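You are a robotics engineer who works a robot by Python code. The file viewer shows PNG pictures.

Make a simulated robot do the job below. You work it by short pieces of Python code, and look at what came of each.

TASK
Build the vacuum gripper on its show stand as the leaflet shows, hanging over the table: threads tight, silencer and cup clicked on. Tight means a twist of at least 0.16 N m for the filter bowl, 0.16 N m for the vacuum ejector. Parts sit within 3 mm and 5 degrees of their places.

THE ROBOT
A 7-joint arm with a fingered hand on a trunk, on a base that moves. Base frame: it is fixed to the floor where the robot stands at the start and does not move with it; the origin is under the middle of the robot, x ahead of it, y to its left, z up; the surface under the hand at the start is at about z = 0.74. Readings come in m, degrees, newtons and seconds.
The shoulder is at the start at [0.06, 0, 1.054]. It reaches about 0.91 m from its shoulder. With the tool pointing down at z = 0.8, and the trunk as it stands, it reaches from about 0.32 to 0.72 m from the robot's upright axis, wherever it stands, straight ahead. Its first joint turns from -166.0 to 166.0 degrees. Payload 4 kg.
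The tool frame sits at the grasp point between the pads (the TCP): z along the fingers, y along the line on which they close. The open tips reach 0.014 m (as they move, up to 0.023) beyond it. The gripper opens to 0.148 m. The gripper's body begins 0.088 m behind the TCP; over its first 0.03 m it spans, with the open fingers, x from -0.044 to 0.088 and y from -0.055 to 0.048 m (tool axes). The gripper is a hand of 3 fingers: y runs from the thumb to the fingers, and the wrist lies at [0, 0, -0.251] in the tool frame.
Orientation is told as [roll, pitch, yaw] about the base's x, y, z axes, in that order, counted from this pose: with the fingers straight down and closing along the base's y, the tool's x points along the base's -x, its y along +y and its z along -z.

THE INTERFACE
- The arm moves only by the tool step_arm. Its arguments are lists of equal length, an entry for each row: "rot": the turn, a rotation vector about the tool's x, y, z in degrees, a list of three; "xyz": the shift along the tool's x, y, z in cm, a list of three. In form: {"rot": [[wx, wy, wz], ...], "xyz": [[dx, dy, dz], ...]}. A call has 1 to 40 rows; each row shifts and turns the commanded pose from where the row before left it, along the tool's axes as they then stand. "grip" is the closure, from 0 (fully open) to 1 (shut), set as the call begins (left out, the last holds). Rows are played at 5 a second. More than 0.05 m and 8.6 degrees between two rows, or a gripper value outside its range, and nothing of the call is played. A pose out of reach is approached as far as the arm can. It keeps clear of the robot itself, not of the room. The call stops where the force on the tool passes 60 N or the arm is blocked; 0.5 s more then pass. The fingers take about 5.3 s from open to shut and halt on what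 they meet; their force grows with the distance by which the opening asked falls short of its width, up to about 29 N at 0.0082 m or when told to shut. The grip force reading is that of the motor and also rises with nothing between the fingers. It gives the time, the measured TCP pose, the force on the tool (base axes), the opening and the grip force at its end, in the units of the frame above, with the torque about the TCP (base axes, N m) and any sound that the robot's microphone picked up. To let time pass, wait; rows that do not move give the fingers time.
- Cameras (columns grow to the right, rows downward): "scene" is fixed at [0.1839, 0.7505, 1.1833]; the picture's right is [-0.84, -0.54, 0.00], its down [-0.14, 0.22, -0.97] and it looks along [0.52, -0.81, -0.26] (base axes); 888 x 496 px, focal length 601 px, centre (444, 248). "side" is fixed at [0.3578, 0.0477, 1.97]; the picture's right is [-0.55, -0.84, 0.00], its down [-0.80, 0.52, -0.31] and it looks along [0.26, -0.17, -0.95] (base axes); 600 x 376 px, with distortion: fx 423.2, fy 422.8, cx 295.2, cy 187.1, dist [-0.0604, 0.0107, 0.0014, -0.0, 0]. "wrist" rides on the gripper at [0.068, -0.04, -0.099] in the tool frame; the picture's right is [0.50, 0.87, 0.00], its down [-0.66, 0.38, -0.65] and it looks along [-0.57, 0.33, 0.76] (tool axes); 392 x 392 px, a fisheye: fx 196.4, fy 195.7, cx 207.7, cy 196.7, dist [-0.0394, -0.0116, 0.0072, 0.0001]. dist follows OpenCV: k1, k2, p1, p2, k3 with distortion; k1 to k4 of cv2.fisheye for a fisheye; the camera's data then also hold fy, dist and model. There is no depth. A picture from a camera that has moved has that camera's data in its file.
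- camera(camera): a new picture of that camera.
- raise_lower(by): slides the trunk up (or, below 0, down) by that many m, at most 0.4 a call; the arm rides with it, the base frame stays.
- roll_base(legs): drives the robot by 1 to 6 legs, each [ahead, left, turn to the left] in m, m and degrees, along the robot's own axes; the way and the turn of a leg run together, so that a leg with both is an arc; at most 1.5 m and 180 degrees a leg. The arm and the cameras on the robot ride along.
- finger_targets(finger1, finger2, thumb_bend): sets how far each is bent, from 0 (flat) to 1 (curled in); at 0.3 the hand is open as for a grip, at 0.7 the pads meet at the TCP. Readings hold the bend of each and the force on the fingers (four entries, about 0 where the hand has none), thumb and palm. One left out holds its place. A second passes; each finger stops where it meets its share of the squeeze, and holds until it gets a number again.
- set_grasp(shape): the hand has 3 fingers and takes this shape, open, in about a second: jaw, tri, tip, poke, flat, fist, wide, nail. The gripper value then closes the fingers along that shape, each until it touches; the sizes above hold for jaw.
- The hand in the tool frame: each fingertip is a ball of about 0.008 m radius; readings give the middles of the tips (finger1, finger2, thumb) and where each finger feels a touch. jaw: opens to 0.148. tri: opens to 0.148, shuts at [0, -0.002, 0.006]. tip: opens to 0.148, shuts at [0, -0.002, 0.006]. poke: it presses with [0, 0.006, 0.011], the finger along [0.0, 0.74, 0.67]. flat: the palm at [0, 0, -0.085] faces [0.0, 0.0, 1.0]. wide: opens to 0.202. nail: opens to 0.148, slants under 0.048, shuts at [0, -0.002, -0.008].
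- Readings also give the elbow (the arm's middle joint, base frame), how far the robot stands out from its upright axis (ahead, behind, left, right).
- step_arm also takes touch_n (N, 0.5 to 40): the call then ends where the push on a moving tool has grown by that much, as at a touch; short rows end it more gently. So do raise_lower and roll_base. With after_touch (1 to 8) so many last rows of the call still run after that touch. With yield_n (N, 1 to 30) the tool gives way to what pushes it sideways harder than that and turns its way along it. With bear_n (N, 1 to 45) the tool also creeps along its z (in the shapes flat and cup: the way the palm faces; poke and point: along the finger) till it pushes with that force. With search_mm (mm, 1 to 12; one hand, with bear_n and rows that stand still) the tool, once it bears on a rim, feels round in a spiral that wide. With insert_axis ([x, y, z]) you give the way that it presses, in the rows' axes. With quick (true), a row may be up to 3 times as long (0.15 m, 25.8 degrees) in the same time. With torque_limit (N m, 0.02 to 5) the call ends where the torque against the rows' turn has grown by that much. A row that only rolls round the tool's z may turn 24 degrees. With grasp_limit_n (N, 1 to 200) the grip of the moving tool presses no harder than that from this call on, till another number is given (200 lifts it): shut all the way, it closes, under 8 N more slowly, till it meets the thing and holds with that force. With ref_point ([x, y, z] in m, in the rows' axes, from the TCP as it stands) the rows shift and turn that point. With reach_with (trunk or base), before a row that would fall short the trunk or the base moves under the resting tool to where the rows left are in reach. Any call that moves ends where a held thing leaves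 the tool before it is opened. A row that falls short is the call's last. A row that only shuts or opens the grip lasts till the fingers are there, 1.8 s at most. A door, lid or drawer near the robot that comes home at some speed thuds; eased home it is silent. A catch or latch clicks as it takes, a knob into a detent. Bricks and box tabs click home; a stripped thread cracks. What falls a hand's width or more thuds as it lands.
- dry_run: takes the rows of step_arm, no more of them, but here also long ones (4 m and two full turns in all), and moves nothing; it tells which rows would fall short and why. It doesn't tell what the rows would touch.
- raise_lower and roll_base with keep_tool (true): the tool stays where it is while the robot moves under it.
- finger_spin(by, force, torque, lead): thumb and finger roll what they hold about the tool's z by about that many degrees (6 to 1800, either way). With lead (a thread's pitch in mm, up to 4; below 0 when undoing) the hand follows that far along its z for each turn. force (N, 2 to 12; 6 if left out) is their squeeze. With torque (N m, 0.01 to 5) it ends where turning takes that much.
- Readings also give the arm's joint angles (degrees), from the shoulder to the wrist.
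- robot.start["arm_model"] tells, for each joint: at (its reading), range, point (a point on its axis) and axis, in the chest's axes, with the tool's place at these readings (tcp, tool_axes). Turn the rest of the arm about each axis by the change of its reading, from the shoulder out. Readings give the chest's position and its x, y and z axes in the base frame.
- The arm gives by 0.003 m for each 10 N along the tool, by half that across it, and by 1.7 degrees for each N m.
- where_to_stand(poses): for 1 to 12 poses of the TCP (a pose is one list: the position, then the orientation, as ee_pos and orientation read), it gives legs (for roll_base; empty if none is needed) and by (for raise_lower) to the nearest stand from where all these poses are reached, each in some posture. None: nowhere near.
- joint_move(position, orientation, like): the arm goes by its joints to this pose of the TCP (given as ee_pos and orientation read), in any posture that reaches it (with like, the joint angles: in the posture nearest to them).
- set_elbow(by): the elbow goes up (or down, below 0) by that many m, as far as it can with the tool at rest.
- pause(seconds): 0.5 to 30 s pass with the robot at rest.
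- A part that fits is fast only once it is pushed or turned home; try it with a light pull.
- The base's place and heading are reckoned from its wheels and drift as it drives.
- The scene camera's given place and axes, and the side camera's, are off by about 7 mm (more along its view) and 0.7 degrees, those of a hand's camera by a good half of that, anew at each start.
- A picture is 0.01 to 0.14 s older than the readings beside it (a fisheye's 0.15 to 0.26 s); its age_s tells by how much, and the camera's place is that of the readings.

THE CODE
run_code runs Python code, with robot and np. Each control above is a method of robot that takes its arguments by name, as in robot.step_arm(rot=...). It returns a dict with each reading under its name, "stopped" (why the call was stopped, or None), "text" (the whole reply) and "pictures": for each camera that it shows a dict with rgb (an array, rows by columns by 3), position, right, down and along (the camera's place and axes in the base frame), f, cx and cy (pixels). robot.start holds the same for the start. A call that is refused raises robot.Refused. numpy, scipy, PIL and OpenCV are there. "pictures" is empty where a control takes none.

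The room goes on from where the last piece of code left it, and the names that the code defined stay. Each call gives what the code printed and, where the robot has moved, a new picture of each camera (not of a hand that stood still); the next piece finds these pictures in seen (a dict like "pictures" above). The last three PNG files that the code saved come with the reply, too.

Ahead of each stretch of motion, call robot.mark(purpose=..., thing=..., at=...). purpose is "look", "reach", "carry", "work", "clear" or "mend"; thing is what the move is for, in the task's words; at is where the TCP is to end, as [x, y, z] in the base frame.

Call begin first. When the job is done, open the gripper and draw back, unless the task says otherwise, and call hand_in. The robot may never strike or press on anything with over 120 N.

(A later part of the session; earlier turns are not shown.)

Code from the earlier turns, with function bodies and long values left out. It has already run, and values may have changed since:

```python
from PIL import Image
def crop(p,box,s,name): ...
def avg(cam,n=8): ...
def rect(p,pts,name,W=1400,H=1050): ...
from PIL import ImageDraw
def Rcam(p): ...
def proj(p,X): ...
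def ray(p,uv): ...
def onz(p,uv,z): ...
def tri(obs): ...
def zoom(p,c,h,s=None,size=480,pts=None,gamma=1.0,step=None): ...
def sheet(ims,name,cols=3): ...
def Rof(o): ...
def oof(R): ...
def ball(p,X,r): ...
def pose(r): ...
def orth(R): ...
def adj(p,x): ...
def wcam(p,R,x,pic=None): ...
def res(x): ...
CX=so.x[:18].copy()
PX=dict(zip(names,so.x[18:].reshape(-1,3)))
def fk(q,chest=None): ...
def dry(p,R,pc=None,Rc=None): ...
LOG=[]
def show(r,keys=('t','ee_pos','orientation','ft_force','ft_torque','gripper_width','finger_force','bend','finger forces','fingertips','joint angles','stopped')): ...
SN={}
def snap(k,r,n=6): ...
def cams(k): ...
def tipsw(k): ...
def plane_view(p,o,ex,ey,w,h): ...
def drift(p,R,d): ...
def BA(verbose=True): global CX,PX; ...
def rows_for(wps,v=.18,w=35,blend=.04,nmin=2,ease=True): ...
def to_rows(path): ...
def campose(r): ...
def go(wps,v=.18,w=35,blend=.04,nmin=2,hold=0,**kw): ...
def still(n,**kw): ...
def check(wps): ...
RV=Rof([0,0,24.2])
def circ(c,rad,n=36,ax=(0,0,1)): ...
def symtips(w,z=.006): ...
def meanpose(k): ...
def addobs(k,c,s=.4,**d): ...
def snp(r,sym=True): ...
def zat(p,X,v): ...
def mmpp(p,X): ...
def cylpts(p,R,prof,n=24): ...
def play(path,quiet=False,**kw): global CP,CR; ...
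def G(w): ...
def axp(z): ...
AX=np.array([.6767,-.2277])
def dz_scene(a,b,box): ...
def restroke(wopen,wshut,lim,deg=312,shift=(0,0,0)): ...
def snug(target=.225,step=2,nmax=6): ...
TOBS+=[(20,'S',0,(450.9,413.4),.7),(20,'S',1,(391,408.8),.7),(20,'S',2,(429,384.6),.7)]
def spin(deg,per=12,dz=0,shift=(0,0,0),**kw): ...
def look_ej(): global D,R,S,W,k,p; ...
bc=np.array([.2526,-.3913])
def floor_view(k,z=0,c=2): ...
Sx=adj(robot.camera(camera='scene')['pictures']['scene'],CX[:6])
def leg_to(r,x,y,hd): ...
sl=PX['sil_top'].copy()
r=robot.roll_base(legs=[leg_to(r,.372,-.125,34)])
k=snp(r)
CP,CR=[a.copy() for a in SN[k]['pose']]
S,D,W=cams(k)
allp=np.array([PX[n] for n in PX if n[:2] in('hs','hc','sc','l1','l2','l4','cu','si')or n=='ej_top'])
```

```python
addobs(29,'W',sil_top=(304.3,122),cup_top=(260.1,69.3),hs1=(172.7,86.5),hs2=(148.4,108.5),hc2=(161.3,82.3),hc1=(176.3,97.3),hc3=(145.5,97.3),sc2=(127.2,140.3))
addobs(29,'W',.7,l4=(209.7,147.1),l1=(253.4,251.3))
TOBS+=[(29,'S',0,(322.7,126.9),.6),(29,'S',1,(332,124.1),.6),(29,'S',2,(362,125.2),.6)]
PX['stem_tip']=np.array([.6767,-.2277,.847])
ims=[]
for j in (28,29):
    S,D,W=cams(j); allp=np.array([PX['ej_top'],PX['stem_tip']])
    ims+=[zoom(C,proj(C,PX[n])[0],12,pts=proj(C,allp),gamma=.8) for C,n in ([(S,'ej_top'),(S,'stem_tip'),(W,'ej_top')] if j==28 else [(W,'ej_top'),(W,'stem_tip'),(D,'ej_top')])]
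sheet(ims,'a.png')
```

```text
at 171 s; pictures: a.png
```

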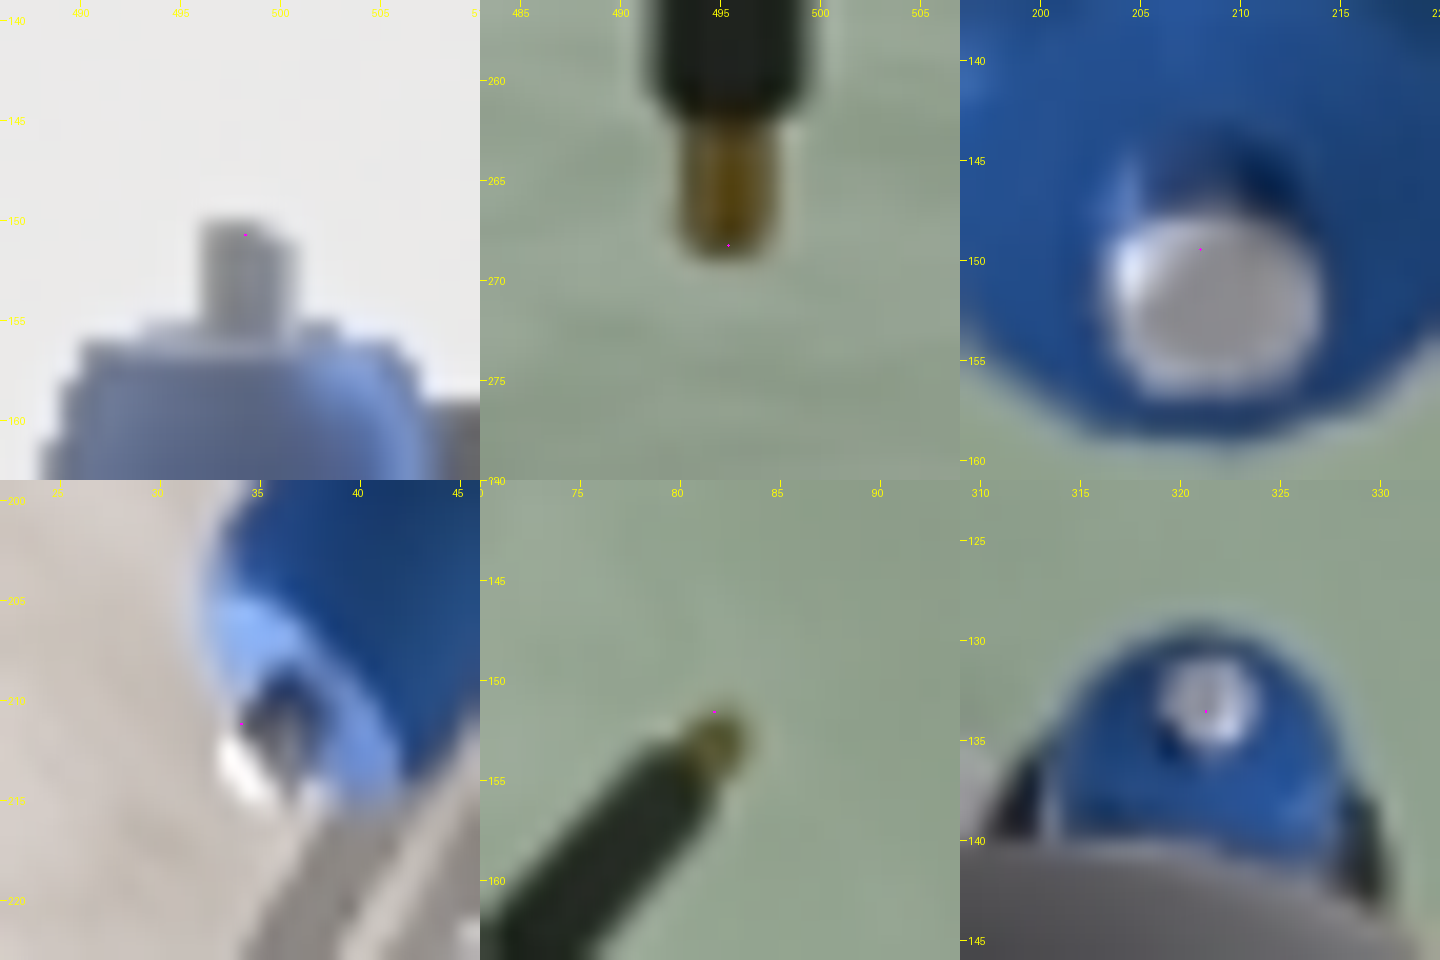

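```python
addobs(28,'S',ej_top=(498.4,150.2),stem_tip=(495.3,268.3)); addobs(28,'W',ej_top=(208.9,152.6)); addobs(29,'W',.6,ej_top=(34.2,213.6),stem_tip=(82.3,152.7)); addobs(29,'D',ej_top=(321.4,132.7))
BA(); CP,CR=[a.copy() for a in SN[29]['pose']]
sl=PX['sil_top'].copy(); RS=Rof([0,0,0])
check([(sl+[0,0,.1],RS),(sl+[0,0,.03],RS),(sl+[0,0,-.008],RS),(sl+[-.1,-.1,.3],RS),(PX['ej_top']+[0,0,.07],RV),(PX['ej_top'],RV)])
```

```text
tip 4 S 0 [ 1.3 -0.3]
[[ 0.0046 -0.0021  0.006   0.0078  0.0052 -0.0175]
 [ 0.004   0.0035  0.0027  0.005   0.0037 -0.0043]
 [ 0.007  -0.0054 -0.0037 -0.0044  0.0027  0.0003]] drift [ 0.0051 -0.0008 -0.0073  0.0029 -0.0005  0.0003] rms 0.58
bowl_base [ 0.5927 -0.5528  0.7404] [2.4 3.4 2.4]
bowl_lid [ 0.5915 -0.5489  0.8065] [1.9 1.2 1. ]
bowl_stub [ 0.5914 -0.5493  0.8203] [1.9 1.3 0.9]
bush [ 0.6797 -0.2283  0.9655] [1.2 1.1 0.7]
cup_top [0.7585 0.2421 0.7814] [1.1 1.  0.9]
ej_stub [0.5495 0.2129 0.7919] [1.1 1.1 0.7]
ej_top [ 0.6803 -0.229   1.0698] [1.3 1.2 0.8]
filt_cap [ 0.946  -0.5024  0.7744] [1.8 1.3 1. ]
head [ 0.7061 -0.0017  0.8758] [1.  1.  0.7]
sil_top [0.9378 0.2991 0.7724] [1.3 1.1 1.1]
stem_stub [ 0.7059 -0.0018  0.892 ] [1.  1.1 0.9]
stem_tip [ 0.6798 -0.228   0.847 ] [1.6 2.7 1.4]
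every row is in reach
fingertips at the last pose, as now bent (base frame): [[0.648, -0.226, 1.064], [0.698, -0.203, 1.064], [0.693, -0.259, 1.064]]
at 171 s; pictures: scene, wrist, side
```

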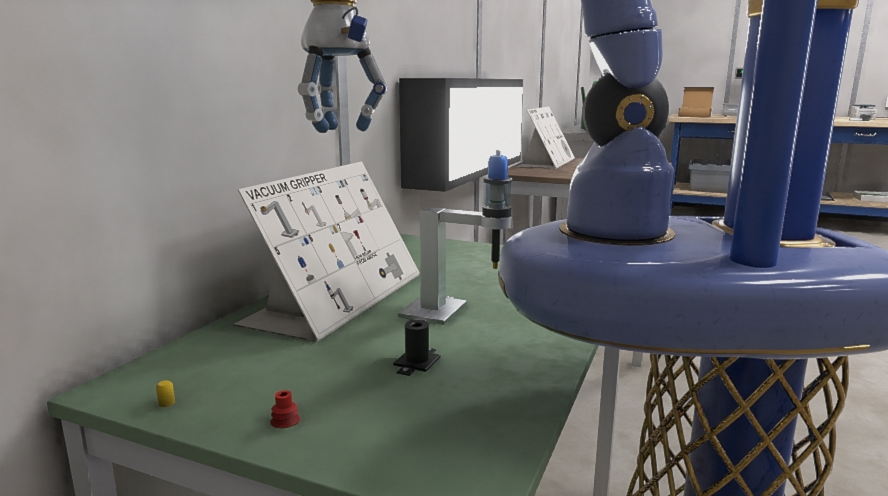

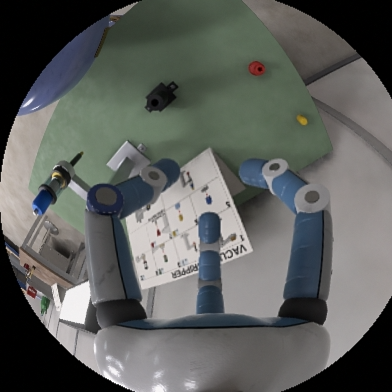

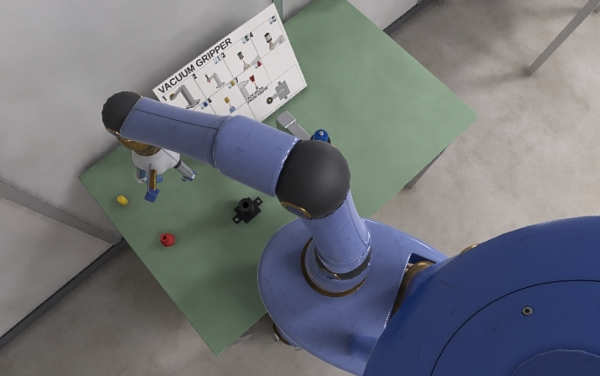

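```python
RS=Rof([0,0,-55])
r=go([(sl+[-.01,-.008,.11],RS),(sl+[0,0,.035],RS)],v=.16,blend=.025,grip=G(.04),hold=2)
k=snp(r); S,D,W=cams(k)
allp=np.vstack([circ(sl,.0105),circ([sl[0],sl[1],.741],.012),[sl]])
sheet([zoom(S,proj(S,sl)[0],40,pts=np.vstack([proj(S,allp)]+[ball(S,t,.008) for t in tipsw(k)]),size=720),zoom(W,proj(W,sl)[0]-[0,10],30,pts=proj(W,allp),size=720)],'b.png',2)
```

```text
t: 175.1 | ee_pos: [0.9392, 0.2983, 0.8084] | orientation: [0.2, -0.1, -55.2] | ft_force: [-0.7, -0.2, -0.1] | mean force: [-0.14, -0.13, -0.28] | ft_torque: [0.01, 0.01, -0.01] | gripper_width: 0.0402 | finger_force: 0.1 | bend: [0.6, 0.59, 0.59] | finger forces: [0.0, 0.0, 0.0, 0.0, 0.0, 0.0] | fingertips: [[0.0236, 0.0144, 0.0068], [-0.0238, 0.0129, 0.0069], [0.0, -0.0287, 0.0052]] | joint angles: [-2.9, 83.8, 3.1, 28.6, -3.3, 67.5, 3.3] | joints allow a turn about the tool's z of: [170.0, -180.0]
cmd [0.9378 0.2991 0.8074] [  0.   0. -55.] cam [0.9395 0.2998 0.8102] [  0.08   0.03 -55.18]
snap 30 [0.9393 0.2991 0.8093] [  0.14  -0.04 -55.19]
at 175 s; pictures: scene, wrist, side, b.png
```

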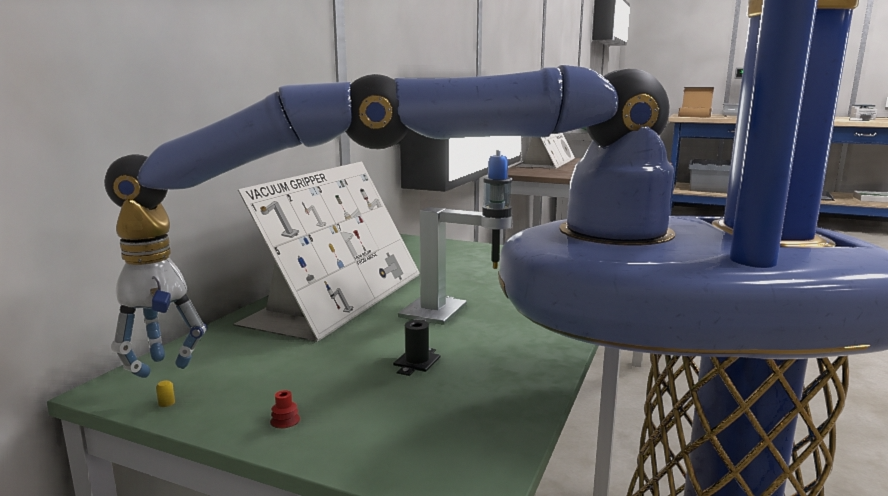

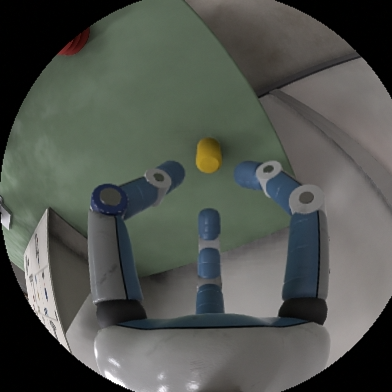

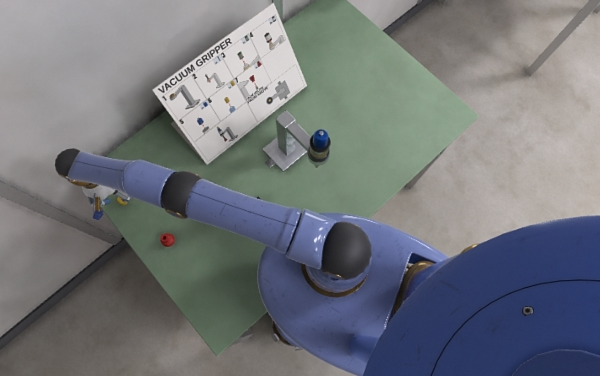

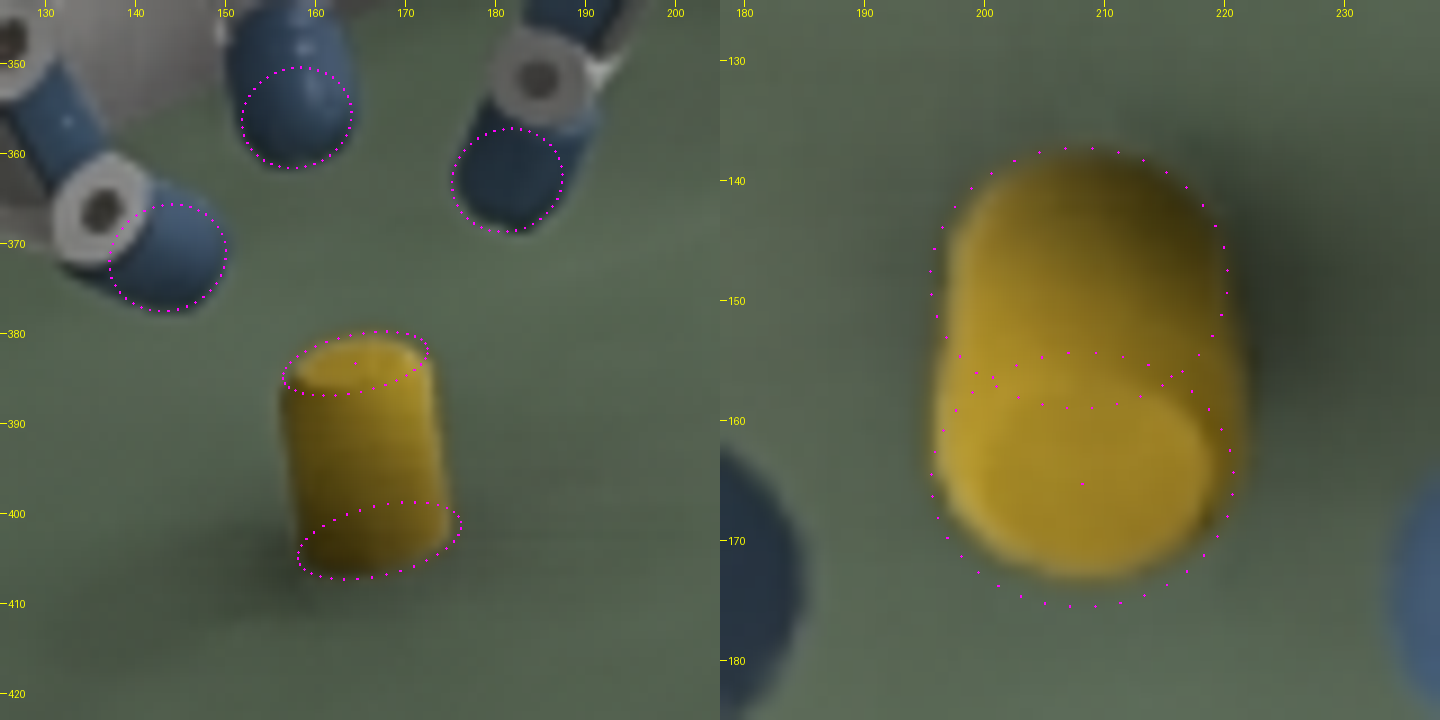

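```python
addobs(30,'W',sil_top=(208.8,164.9)); TOBS+=[(30,'S',0,(143.9,371.7),.7),(30,'S',1,(157.8,356.1),.7),(30,'S',2,(181.4,362.9),.7)]
sl=onz(W,(208.8,164.9),.7722); print(sl); CP=SN[30]['pose'][0].copy()
r=go([([sl[0],sl[1],.797],RS),([sl[0],sl[1],.766],RS)],grip=G(.032),v=.05,blend=.008,hold=2)
if not r['stopped']:
    r=still(1,grip=G(.019),grasp_limit_n=5)
k=snp(r); S,D,W=cams(k)
allp=np.vstack([circ(sl,.009),circ([sl[0],sl[1],.741],.0112),[sl]])
sheet([zoom(S,proj(S,sl)[0],30,pts=proj(S,allp),size=720),zoom(W,(208,185),40,pts=proj(W,allp),size=720)],'b.png',2)
```

```text
[0.93777803 0.29961193 0.7722    ]
t: 177.0 | ee_pos: [0.9361, 0.2986, 0.7635] | orientation: [0.2, -0.1, -55.2] | ft_force: [0.4, -0.3, 0.7] | mean force: [-0.18, 0.02, -0.17] | ft_torque: [-0.02, -0.02, -0.02] | gripper_width: 0.0328 | finger_force: 0.1 | bend: [0.62, 0.62, 0.61] | finger forces: [0.0, 0.0, 0.0, 0.1, 0.1, 0.1] | fingertips: [[0.0201, 0.0118, 0.0049], [-0.0209, 0.0119, 0.0048], [-0.0001, -0.0241, 0.0056]] | joint angles: [-3.3, 92.9, 3.0, 18.0, -3.3, 69.0, 3.1] | joints allow a turn about the tool's z of: [170.0, -180.0]
cmd [0.9378 0.2996 0.766 ] [  0.   0. -55.] cam [0.9361 0.2988 0.7649] [  0.13   0.06 -55.25]
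t: 178.1 | ee_pos: [0.9361, 0.2986, 0.7633] | orientation: [0.2, -0.1, -55.2] | ft_force: [0.2, -0.6, -0.4] | mean force: [-0.1, 0.21, -0.1] | ft_torque: [0.02, 0.0, -0.01] | gripper_width: 0.0224 | finger_force: 5.0 | bend: [0.66, 0.65, 0.64] | finger forces: [3.4, 3.4, 0.0, 0.0, 3.1, 0.0] | fingertips: [[0.0145, 0.0086, 0.0053], [-0.0162, 0.0083, 0.0043], [-0.0003, -0.0177, 0.0051]] | touch: [[0.0103, 0.0048, 0.005], [-0.0099, 0.006, 0.0049], [0.0013, -0.01, 0.0045]] | joint angles: [-3.3, 92.9, 3.0, 18.0, -3.3, 69.0, 3.1] | joints allow a turn about the tool's z of: [170.0, -180.0]
cmd [0.9378 0.2996 0.766 ] [  0.   0. -55.] cam [0.936  0.2988 0.7648] [  0.14   0.06 -55.25]
snap 31 [0.936  0.2987 0.7641] [  0.17  -0.02 -55.23]
at 178 s; pictures: scene, wrist, side, b.png
```

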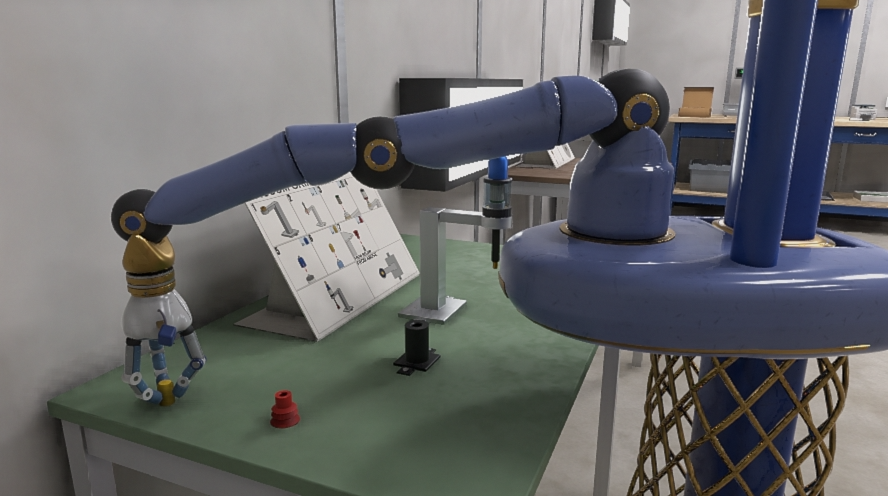

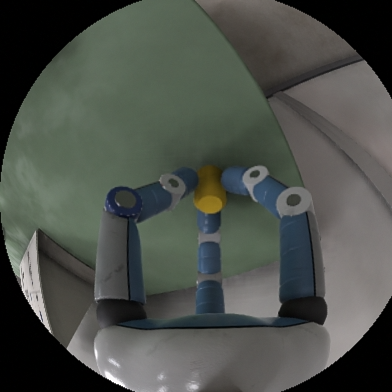

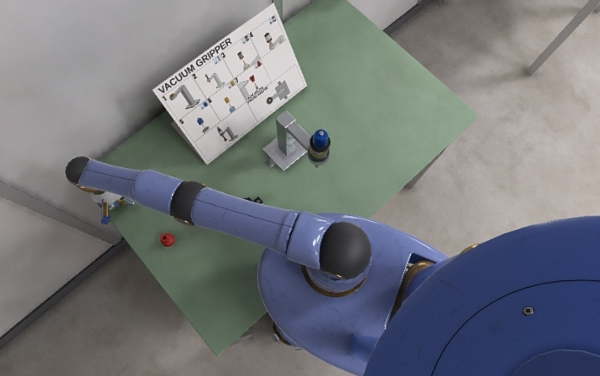

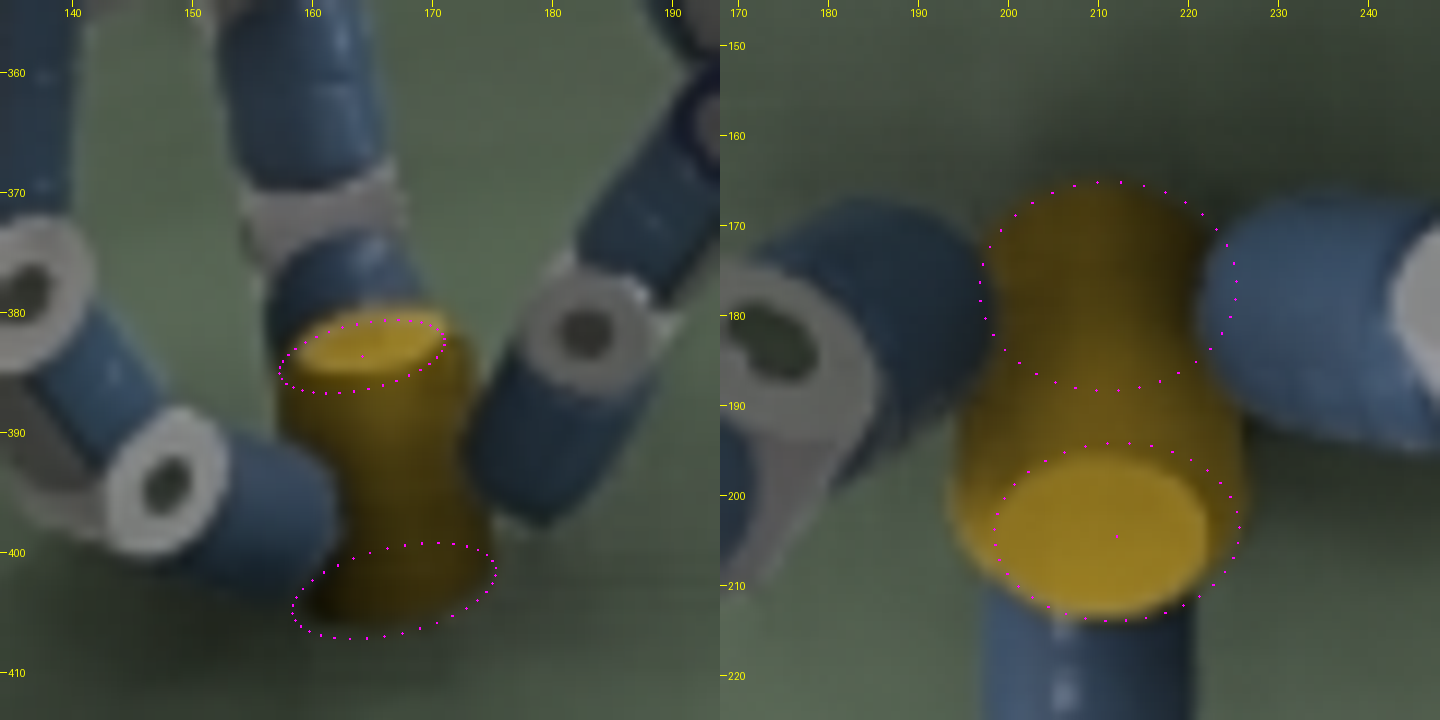

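```python
CP=SN[31]['pose'][0].copy(); AX=np.array([.6798,-.2286])
robot.mark(purpose='carry',thing='silencer',at=[float(AX[0]),float(AX[1]),1.082])
r=go([(CP+[-.015,-.012,.09],Rof([0,0,-50])),([.75,-.07,1.12],Rof([0,0,5])),(axp(1.135),RV),(axp(1.103),RV)],v=.15,blend=.025,hold=2)
k=snp(r); S,D,W=cams(k); p,R=SN[k]['pose']
SIL=[(-.009,.009),(-.006,.0112),(.0225,.0112)]
def look_sil():
    allp=np.vstack([circ(axp(1.016),.026),circ(axp(1.052),.0175),circ(axp(1.07),.005,12),cylpts(p,R,SIL)])
    sheet([zoom(S,proj(S,axp(1.08))[0],24,pts=proj(S,allp),size=720),zoom(W,(208,175),45,pts=proj(W,allp),size=720,gamma=.7)],'b.png',3)
look_sil()
```

```text
t: 184.2 | ee_pos: [0.6766, -0.23, 1.1022] | orientation: [0.0, 0.0, 24.2] | ft_force: [-0.4, -0.3, -1.2] | mean force: [0.47, 0.03, -0.29] | ft_torque: [0.0, 0.01, -0.01] | gripper_width: 0.0218 | finger_force: 4.8 | bend: [0.65, 0.65, 0.65] | finger forces: [3.9, 3.4, 0.0, 0.1, 3.7, 0.0] | fingertips: [[0.0145, 0.0086, 0.0053], [-0.0162, 0.0083, 0.0043], [-0.0001, -0.016, 0.0046]] | touch: [[0.0096, 0.0061, 0.0053], [-0.0095, 0.0066, 0.0048], [0.0013, -0.0107, 0.0052]] | joint angles: [48.0, -7.5, -12.0, 128.2, -1.6, 59.1, -139.6] | joints allow a turn about the tool's z of: [320.0, -30.0]
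cmd [ 0.6798 -0.2286  1.103 ] [ 0.   0.  24.2] cam [ 0.6765 -0.2293  1.1043] [ 0.08  0.01 24.14]
snap 32 [ 0.6766 -0.2296  1.1033] [ 0.04  0.01 24.17]
at 184 s; pictures: scene, wrist, side, b.png
```

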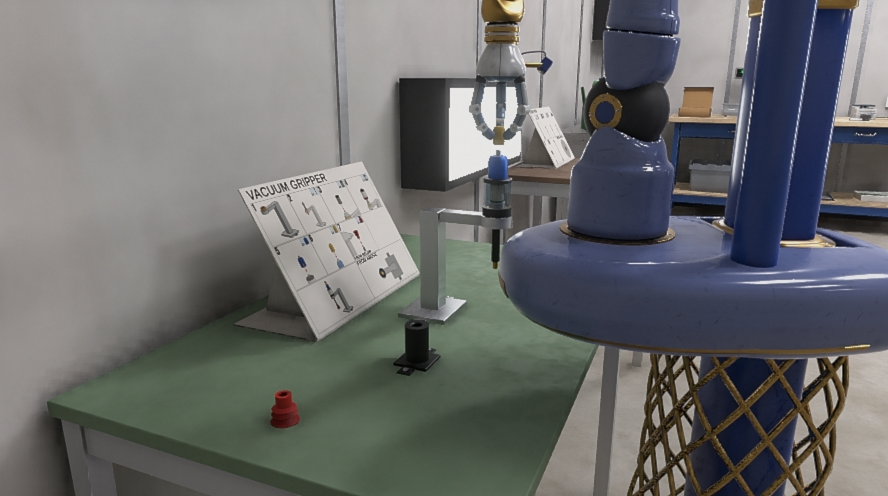

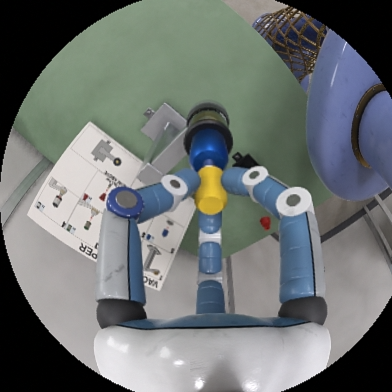

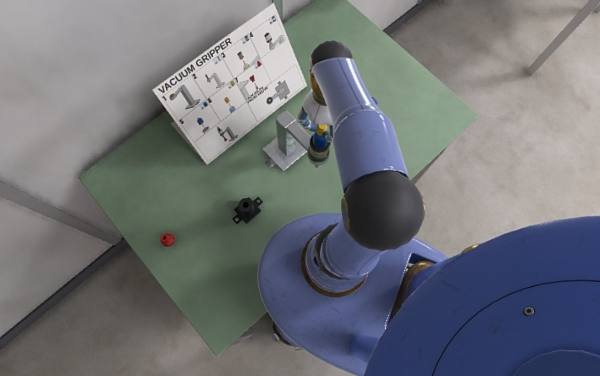

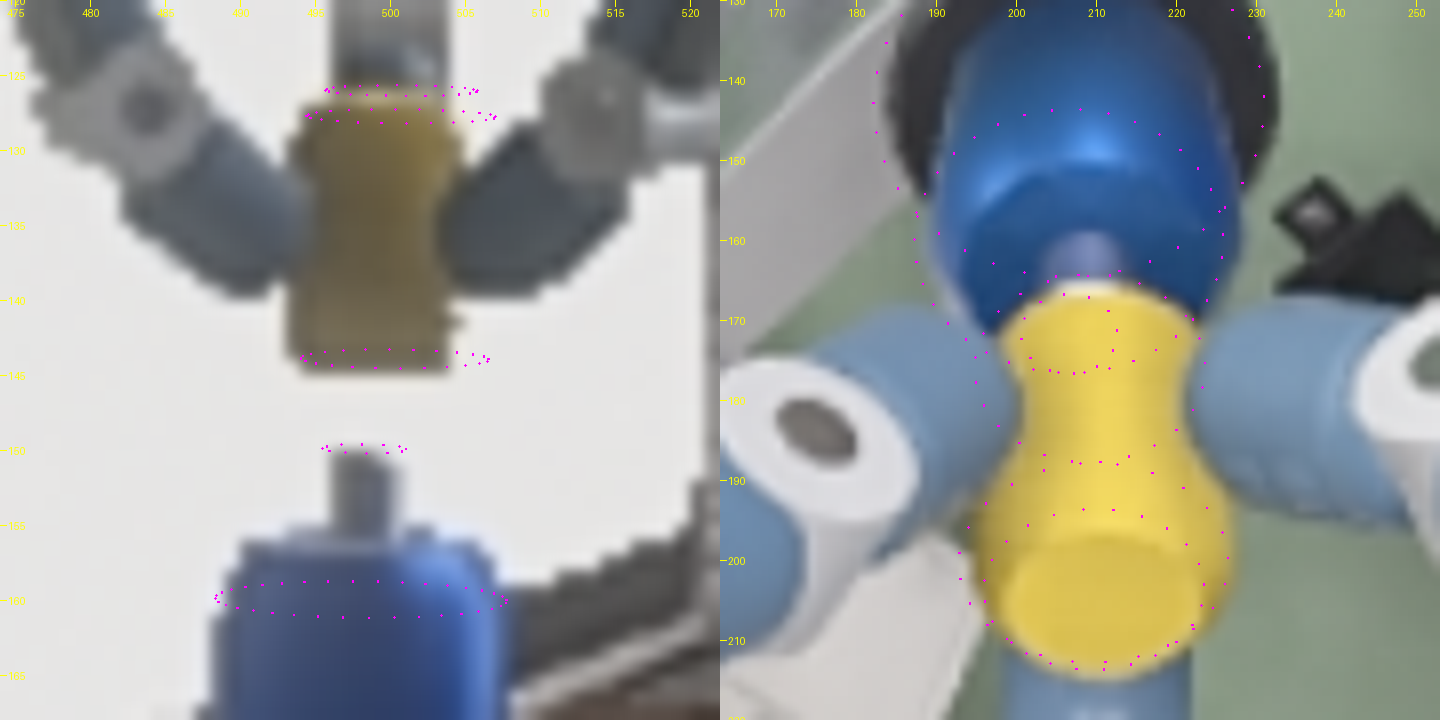

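```python
CP=SN[32]['pose'][0].copy(); c=CP[:2]+[.001,-.0006]
r=go([([c[0],c[1],1.097],RV),([c[0],c[1],1.080],RV)],v=.012,blend=.002,touch_n=5)
k=snp(r); S,D,W=cams(k); p,R=SN[k]['pose']; look_sil()
```

```text
t: 187.2 | ee_pos: [0.6792, -0.2304, 1.0831] | orientation: [0.0, 0.0, 24.2] | ft_force: [-2.5, -2.0, 0.6] | ft_torque: [-0.05, 0.04, -0.01] | gripper_width: 0.0213 | finger_force: 4.9 | bend: [0.65, 0.65, 0.65] | finger forces: [4.3, 2.5, 0.0, 0.1, 3.4, 0.1] | fingertips: [[0.0145, 0.0086, 0.0053], [-0.0162, 0.0083, 0.0043], [-0.0001, -0.016, 0.0046]] | touch: [[0.0102, 0.0059, 0.0047], [-0.0087, 0.0055, 0.0051], [0.0007, -0.0098, 0.0051]] | joint angles: [47.8, -5.4, -12.4, 130.1, -1.3, 55.2, -140.0] | joints allow a turn about the tool's z of: [310.0, -30.0] | heard: snap | stopped in row 12: the force on the tool changed by as much as was asked; the commanded pose now lies on the row's line, as far along as the tool got
cmd [ 0.6788 -0.2303  1.0832] [ 0.   0.  24.2] cam [ 0.6784 -0.2302  1.0833] [ 0.15 -0.04 24.08]
snap 33 [ 0.6788 -0.2303  1.0832] [ 0.07 -0.02 24.14]
at 187 s; pictures: scene, wrist, side, b.png
```

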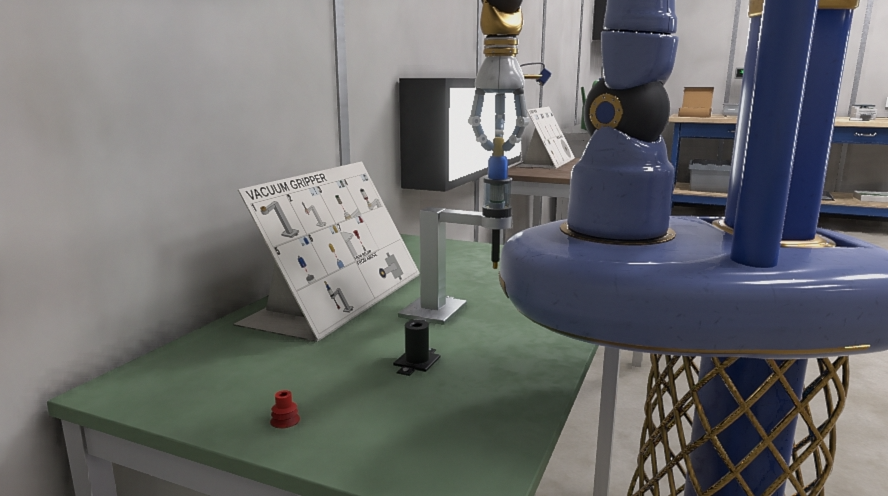

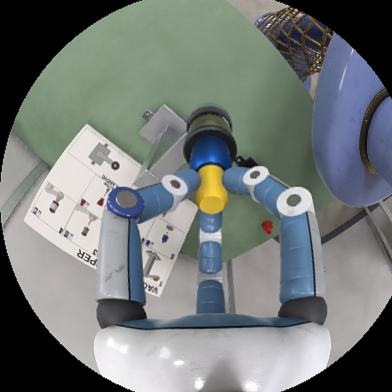

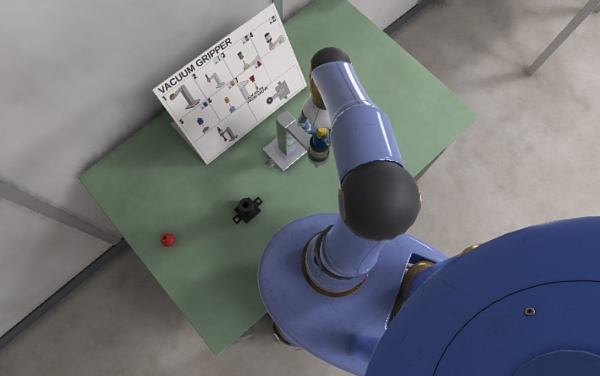

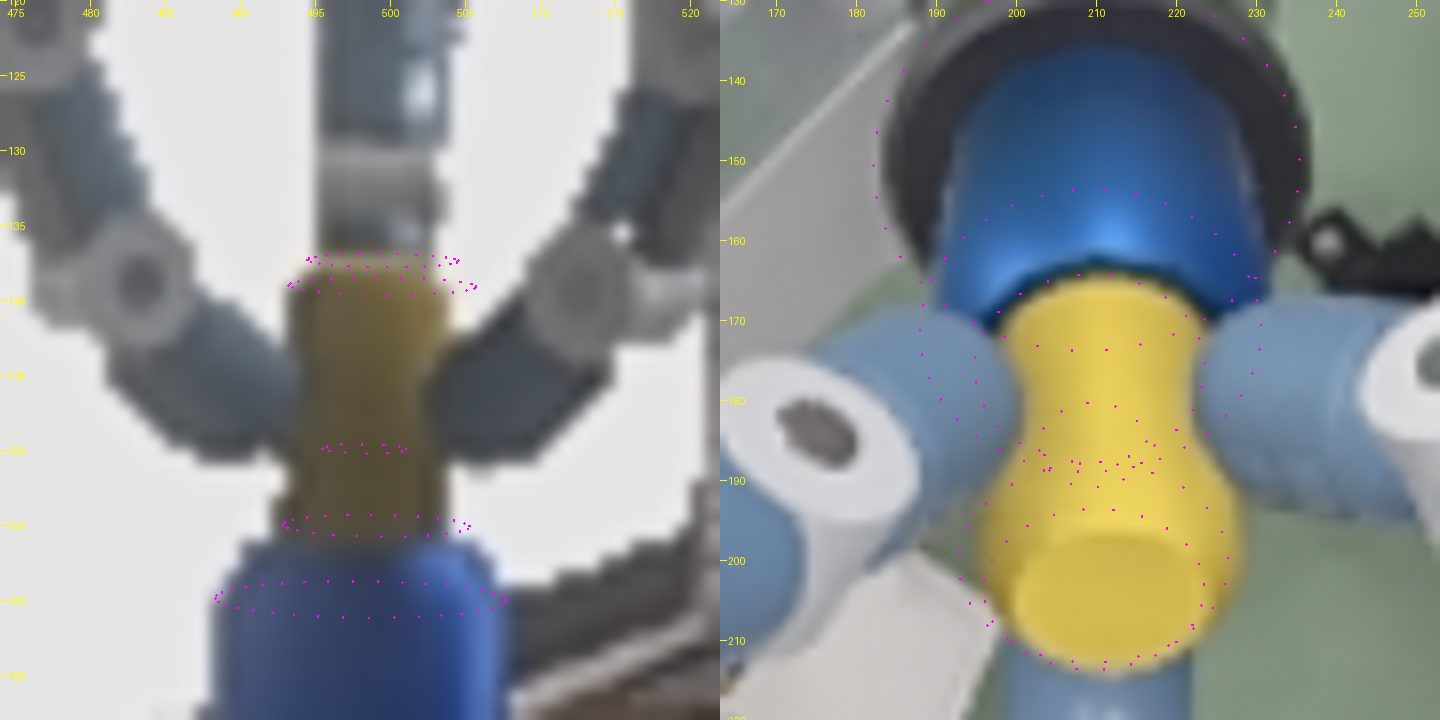

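```python
robot.mark(purpose='work',thing='silencer',at=[float(AX[0]),float(AX[1]),1.084])
q=CP+[-.0005,-.0004,0]
r=play([(q+[0,0,.0006],CR),(q+[0,0,.0012],CR),(q+[0,0,.0012],CR),(q+[0,0,.0012],CR)])
k=snp(r); S,D,W=cams(k); p,R=SN[k]['pose']; look_sil()
```

```text
t: 188.0 | ee_pos: [0.6789, -0.2304, 1.0835] | orientation: [0.0, 0.0, 24.2] | ft_force: [-1.0, -0.3, -1.1] | mean force: [-1.6, -0.39, -1.78] | ft_torque: [-0.01, 0.03, 0.03] | gripper_width: 0.0213 | finger_force: 4.9 | bend: [0.65, 0.65, 0.65] | finger forces: [4.2, 3.0, 0.0, 0.0, 3.5, 0.0] | fingertips: [[0.0145, 0.0086, 0.0053], [-0.0162, 0.0083, 0.0043], [-0.0001, -0.016, 0.0046]] | touch: [[0.0096, 0.0061, 0.0053], [-0.0088, 0.0059, 0.005], [0.0013, -0.0105, 0.0053]] | joint angles: [47.8, -5.5, -12.4, 130.1, -1.3, 55.3, -140.1] | joints allow a turn about the tool's z of: [310.0, -30.0]
cmd [ 0.6783 -0.2307  1.0844] [ 0.   0.  24.2] cam [ 0.6781 -0.2303  1.0837] [ 0.14 -0.06 24.09]
snap 34 [ 0.6785 -0.2303  1.0836] [ 0.07 -0.03 24.15]
at 188 s; pictures: scene, wrist, side, b.png
```

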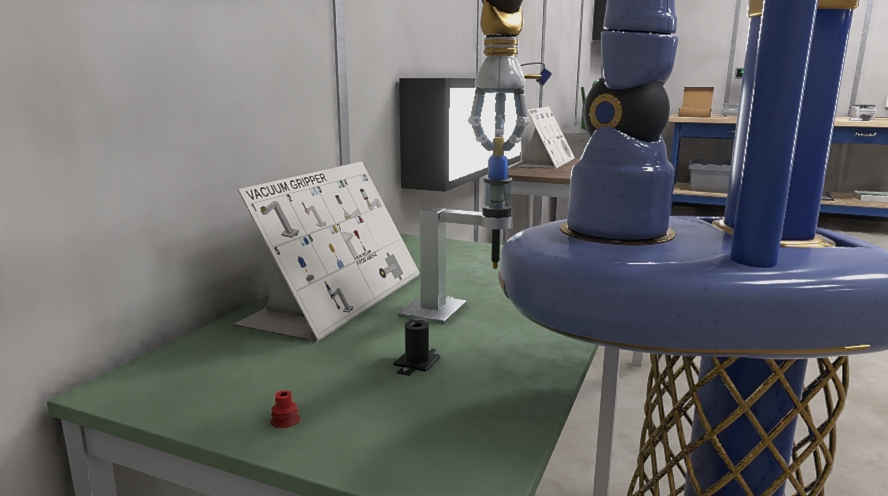

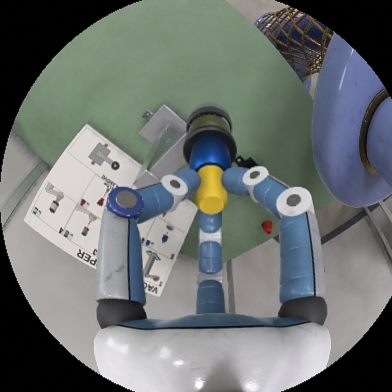

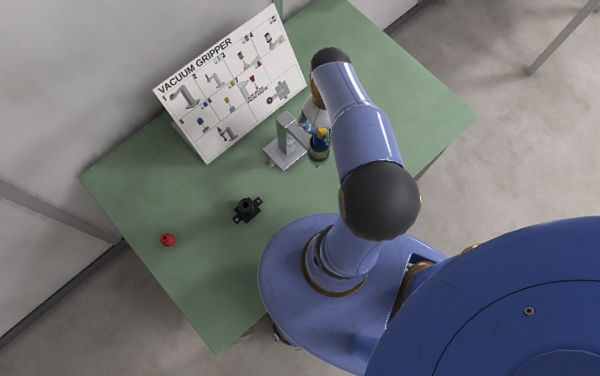

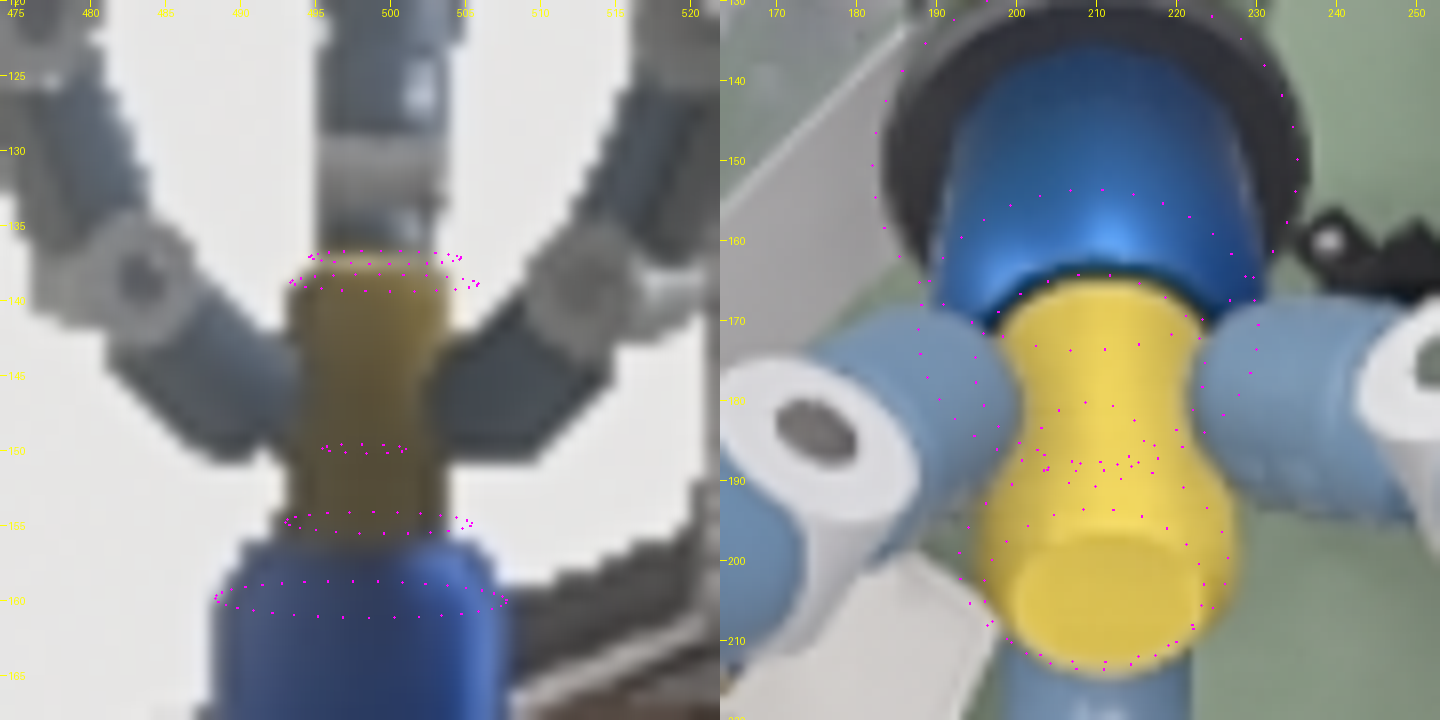

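```python
S,D,W=cams(34); cu=PX['cup_top'].copy()
CUP=[(0,.020),(.008,.014),(.012,.0172),(.016,.0135),(.020,.0172),(.024,.011),(.040,.011),(.040,.005)]
def cuppts(base,ax=(0,0,1),n=30): return np.vstack([circ(np.array(base)+np.array(ax)*h,rad,n,ax) for h,rad in CUP])
cb=np.array([cu[0],cu[1],cu[2]-.040])
ims=[zoom(S,(285,409),24,pts=proj(S,cuppts(cb)),size=720,gamma=.7),zoom(S,(285,409),24,size=720,gamma=.7)]
for j in (3,2):
    Wj=cams(j)[2]; ims.append(zoom(Wj,proj(Wj,cb+[0,0,.02])[0],17,size=720,gamma=.8))
sheet(ims,'a.png',2)
def palm(p,R,z=-.092,a=.044,b=.004):
    t=np.linspace(0,2*np.pi,48,endpoint=False); h=a+b*np.cos(3*(t+np.pi/2)); dh=-3*b*np.sin(3*(t+np.pi/2))
    return p+np.c_[h*np.cos(t)-dh*np.sin(t),h*np.sin(t)+dh*np.cos(t),np.full(48,z)]@R.T
ims=[]
for j in (21,31,29,26):
    Sj=cams(j)[0];p,R=SN[j]['pose']
    if j in (21,26): p=p+[.0029,-.0005,0]
    ims.append(zoom(Sj,proj(Sj,p-R[:,2]*.06)[0],70 if j!=26 else 50,pts=proj(Sj,palm(p,R)),size=720))
sheet(ims,'b.png',2)
# knuckles of finger2, from the grip of the ejector
Sj=cams(21)[0];p,R=SN[21]['pose'];p=p+[.0029,-.0005,0]; er=R@[-.866,.5,0]; et=np.cross(R[:,2],er)
if et@(Sj['position']-p)<0: et=-et
for uv in [(393.3,443),(381.7,421.7)]:
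    d=ray(Sj,uv); X=Sj['position']+d*((p+.008*et-Sj['position'])@et)/(d@et); print((X-p)@er,(X-p)@R[:,2])
```

```text
0.04016500251376766 -0.010541445061046597
0.05349350674621112 -0.04210139496919549
at 188 s; pictures: a.png, b.png
```

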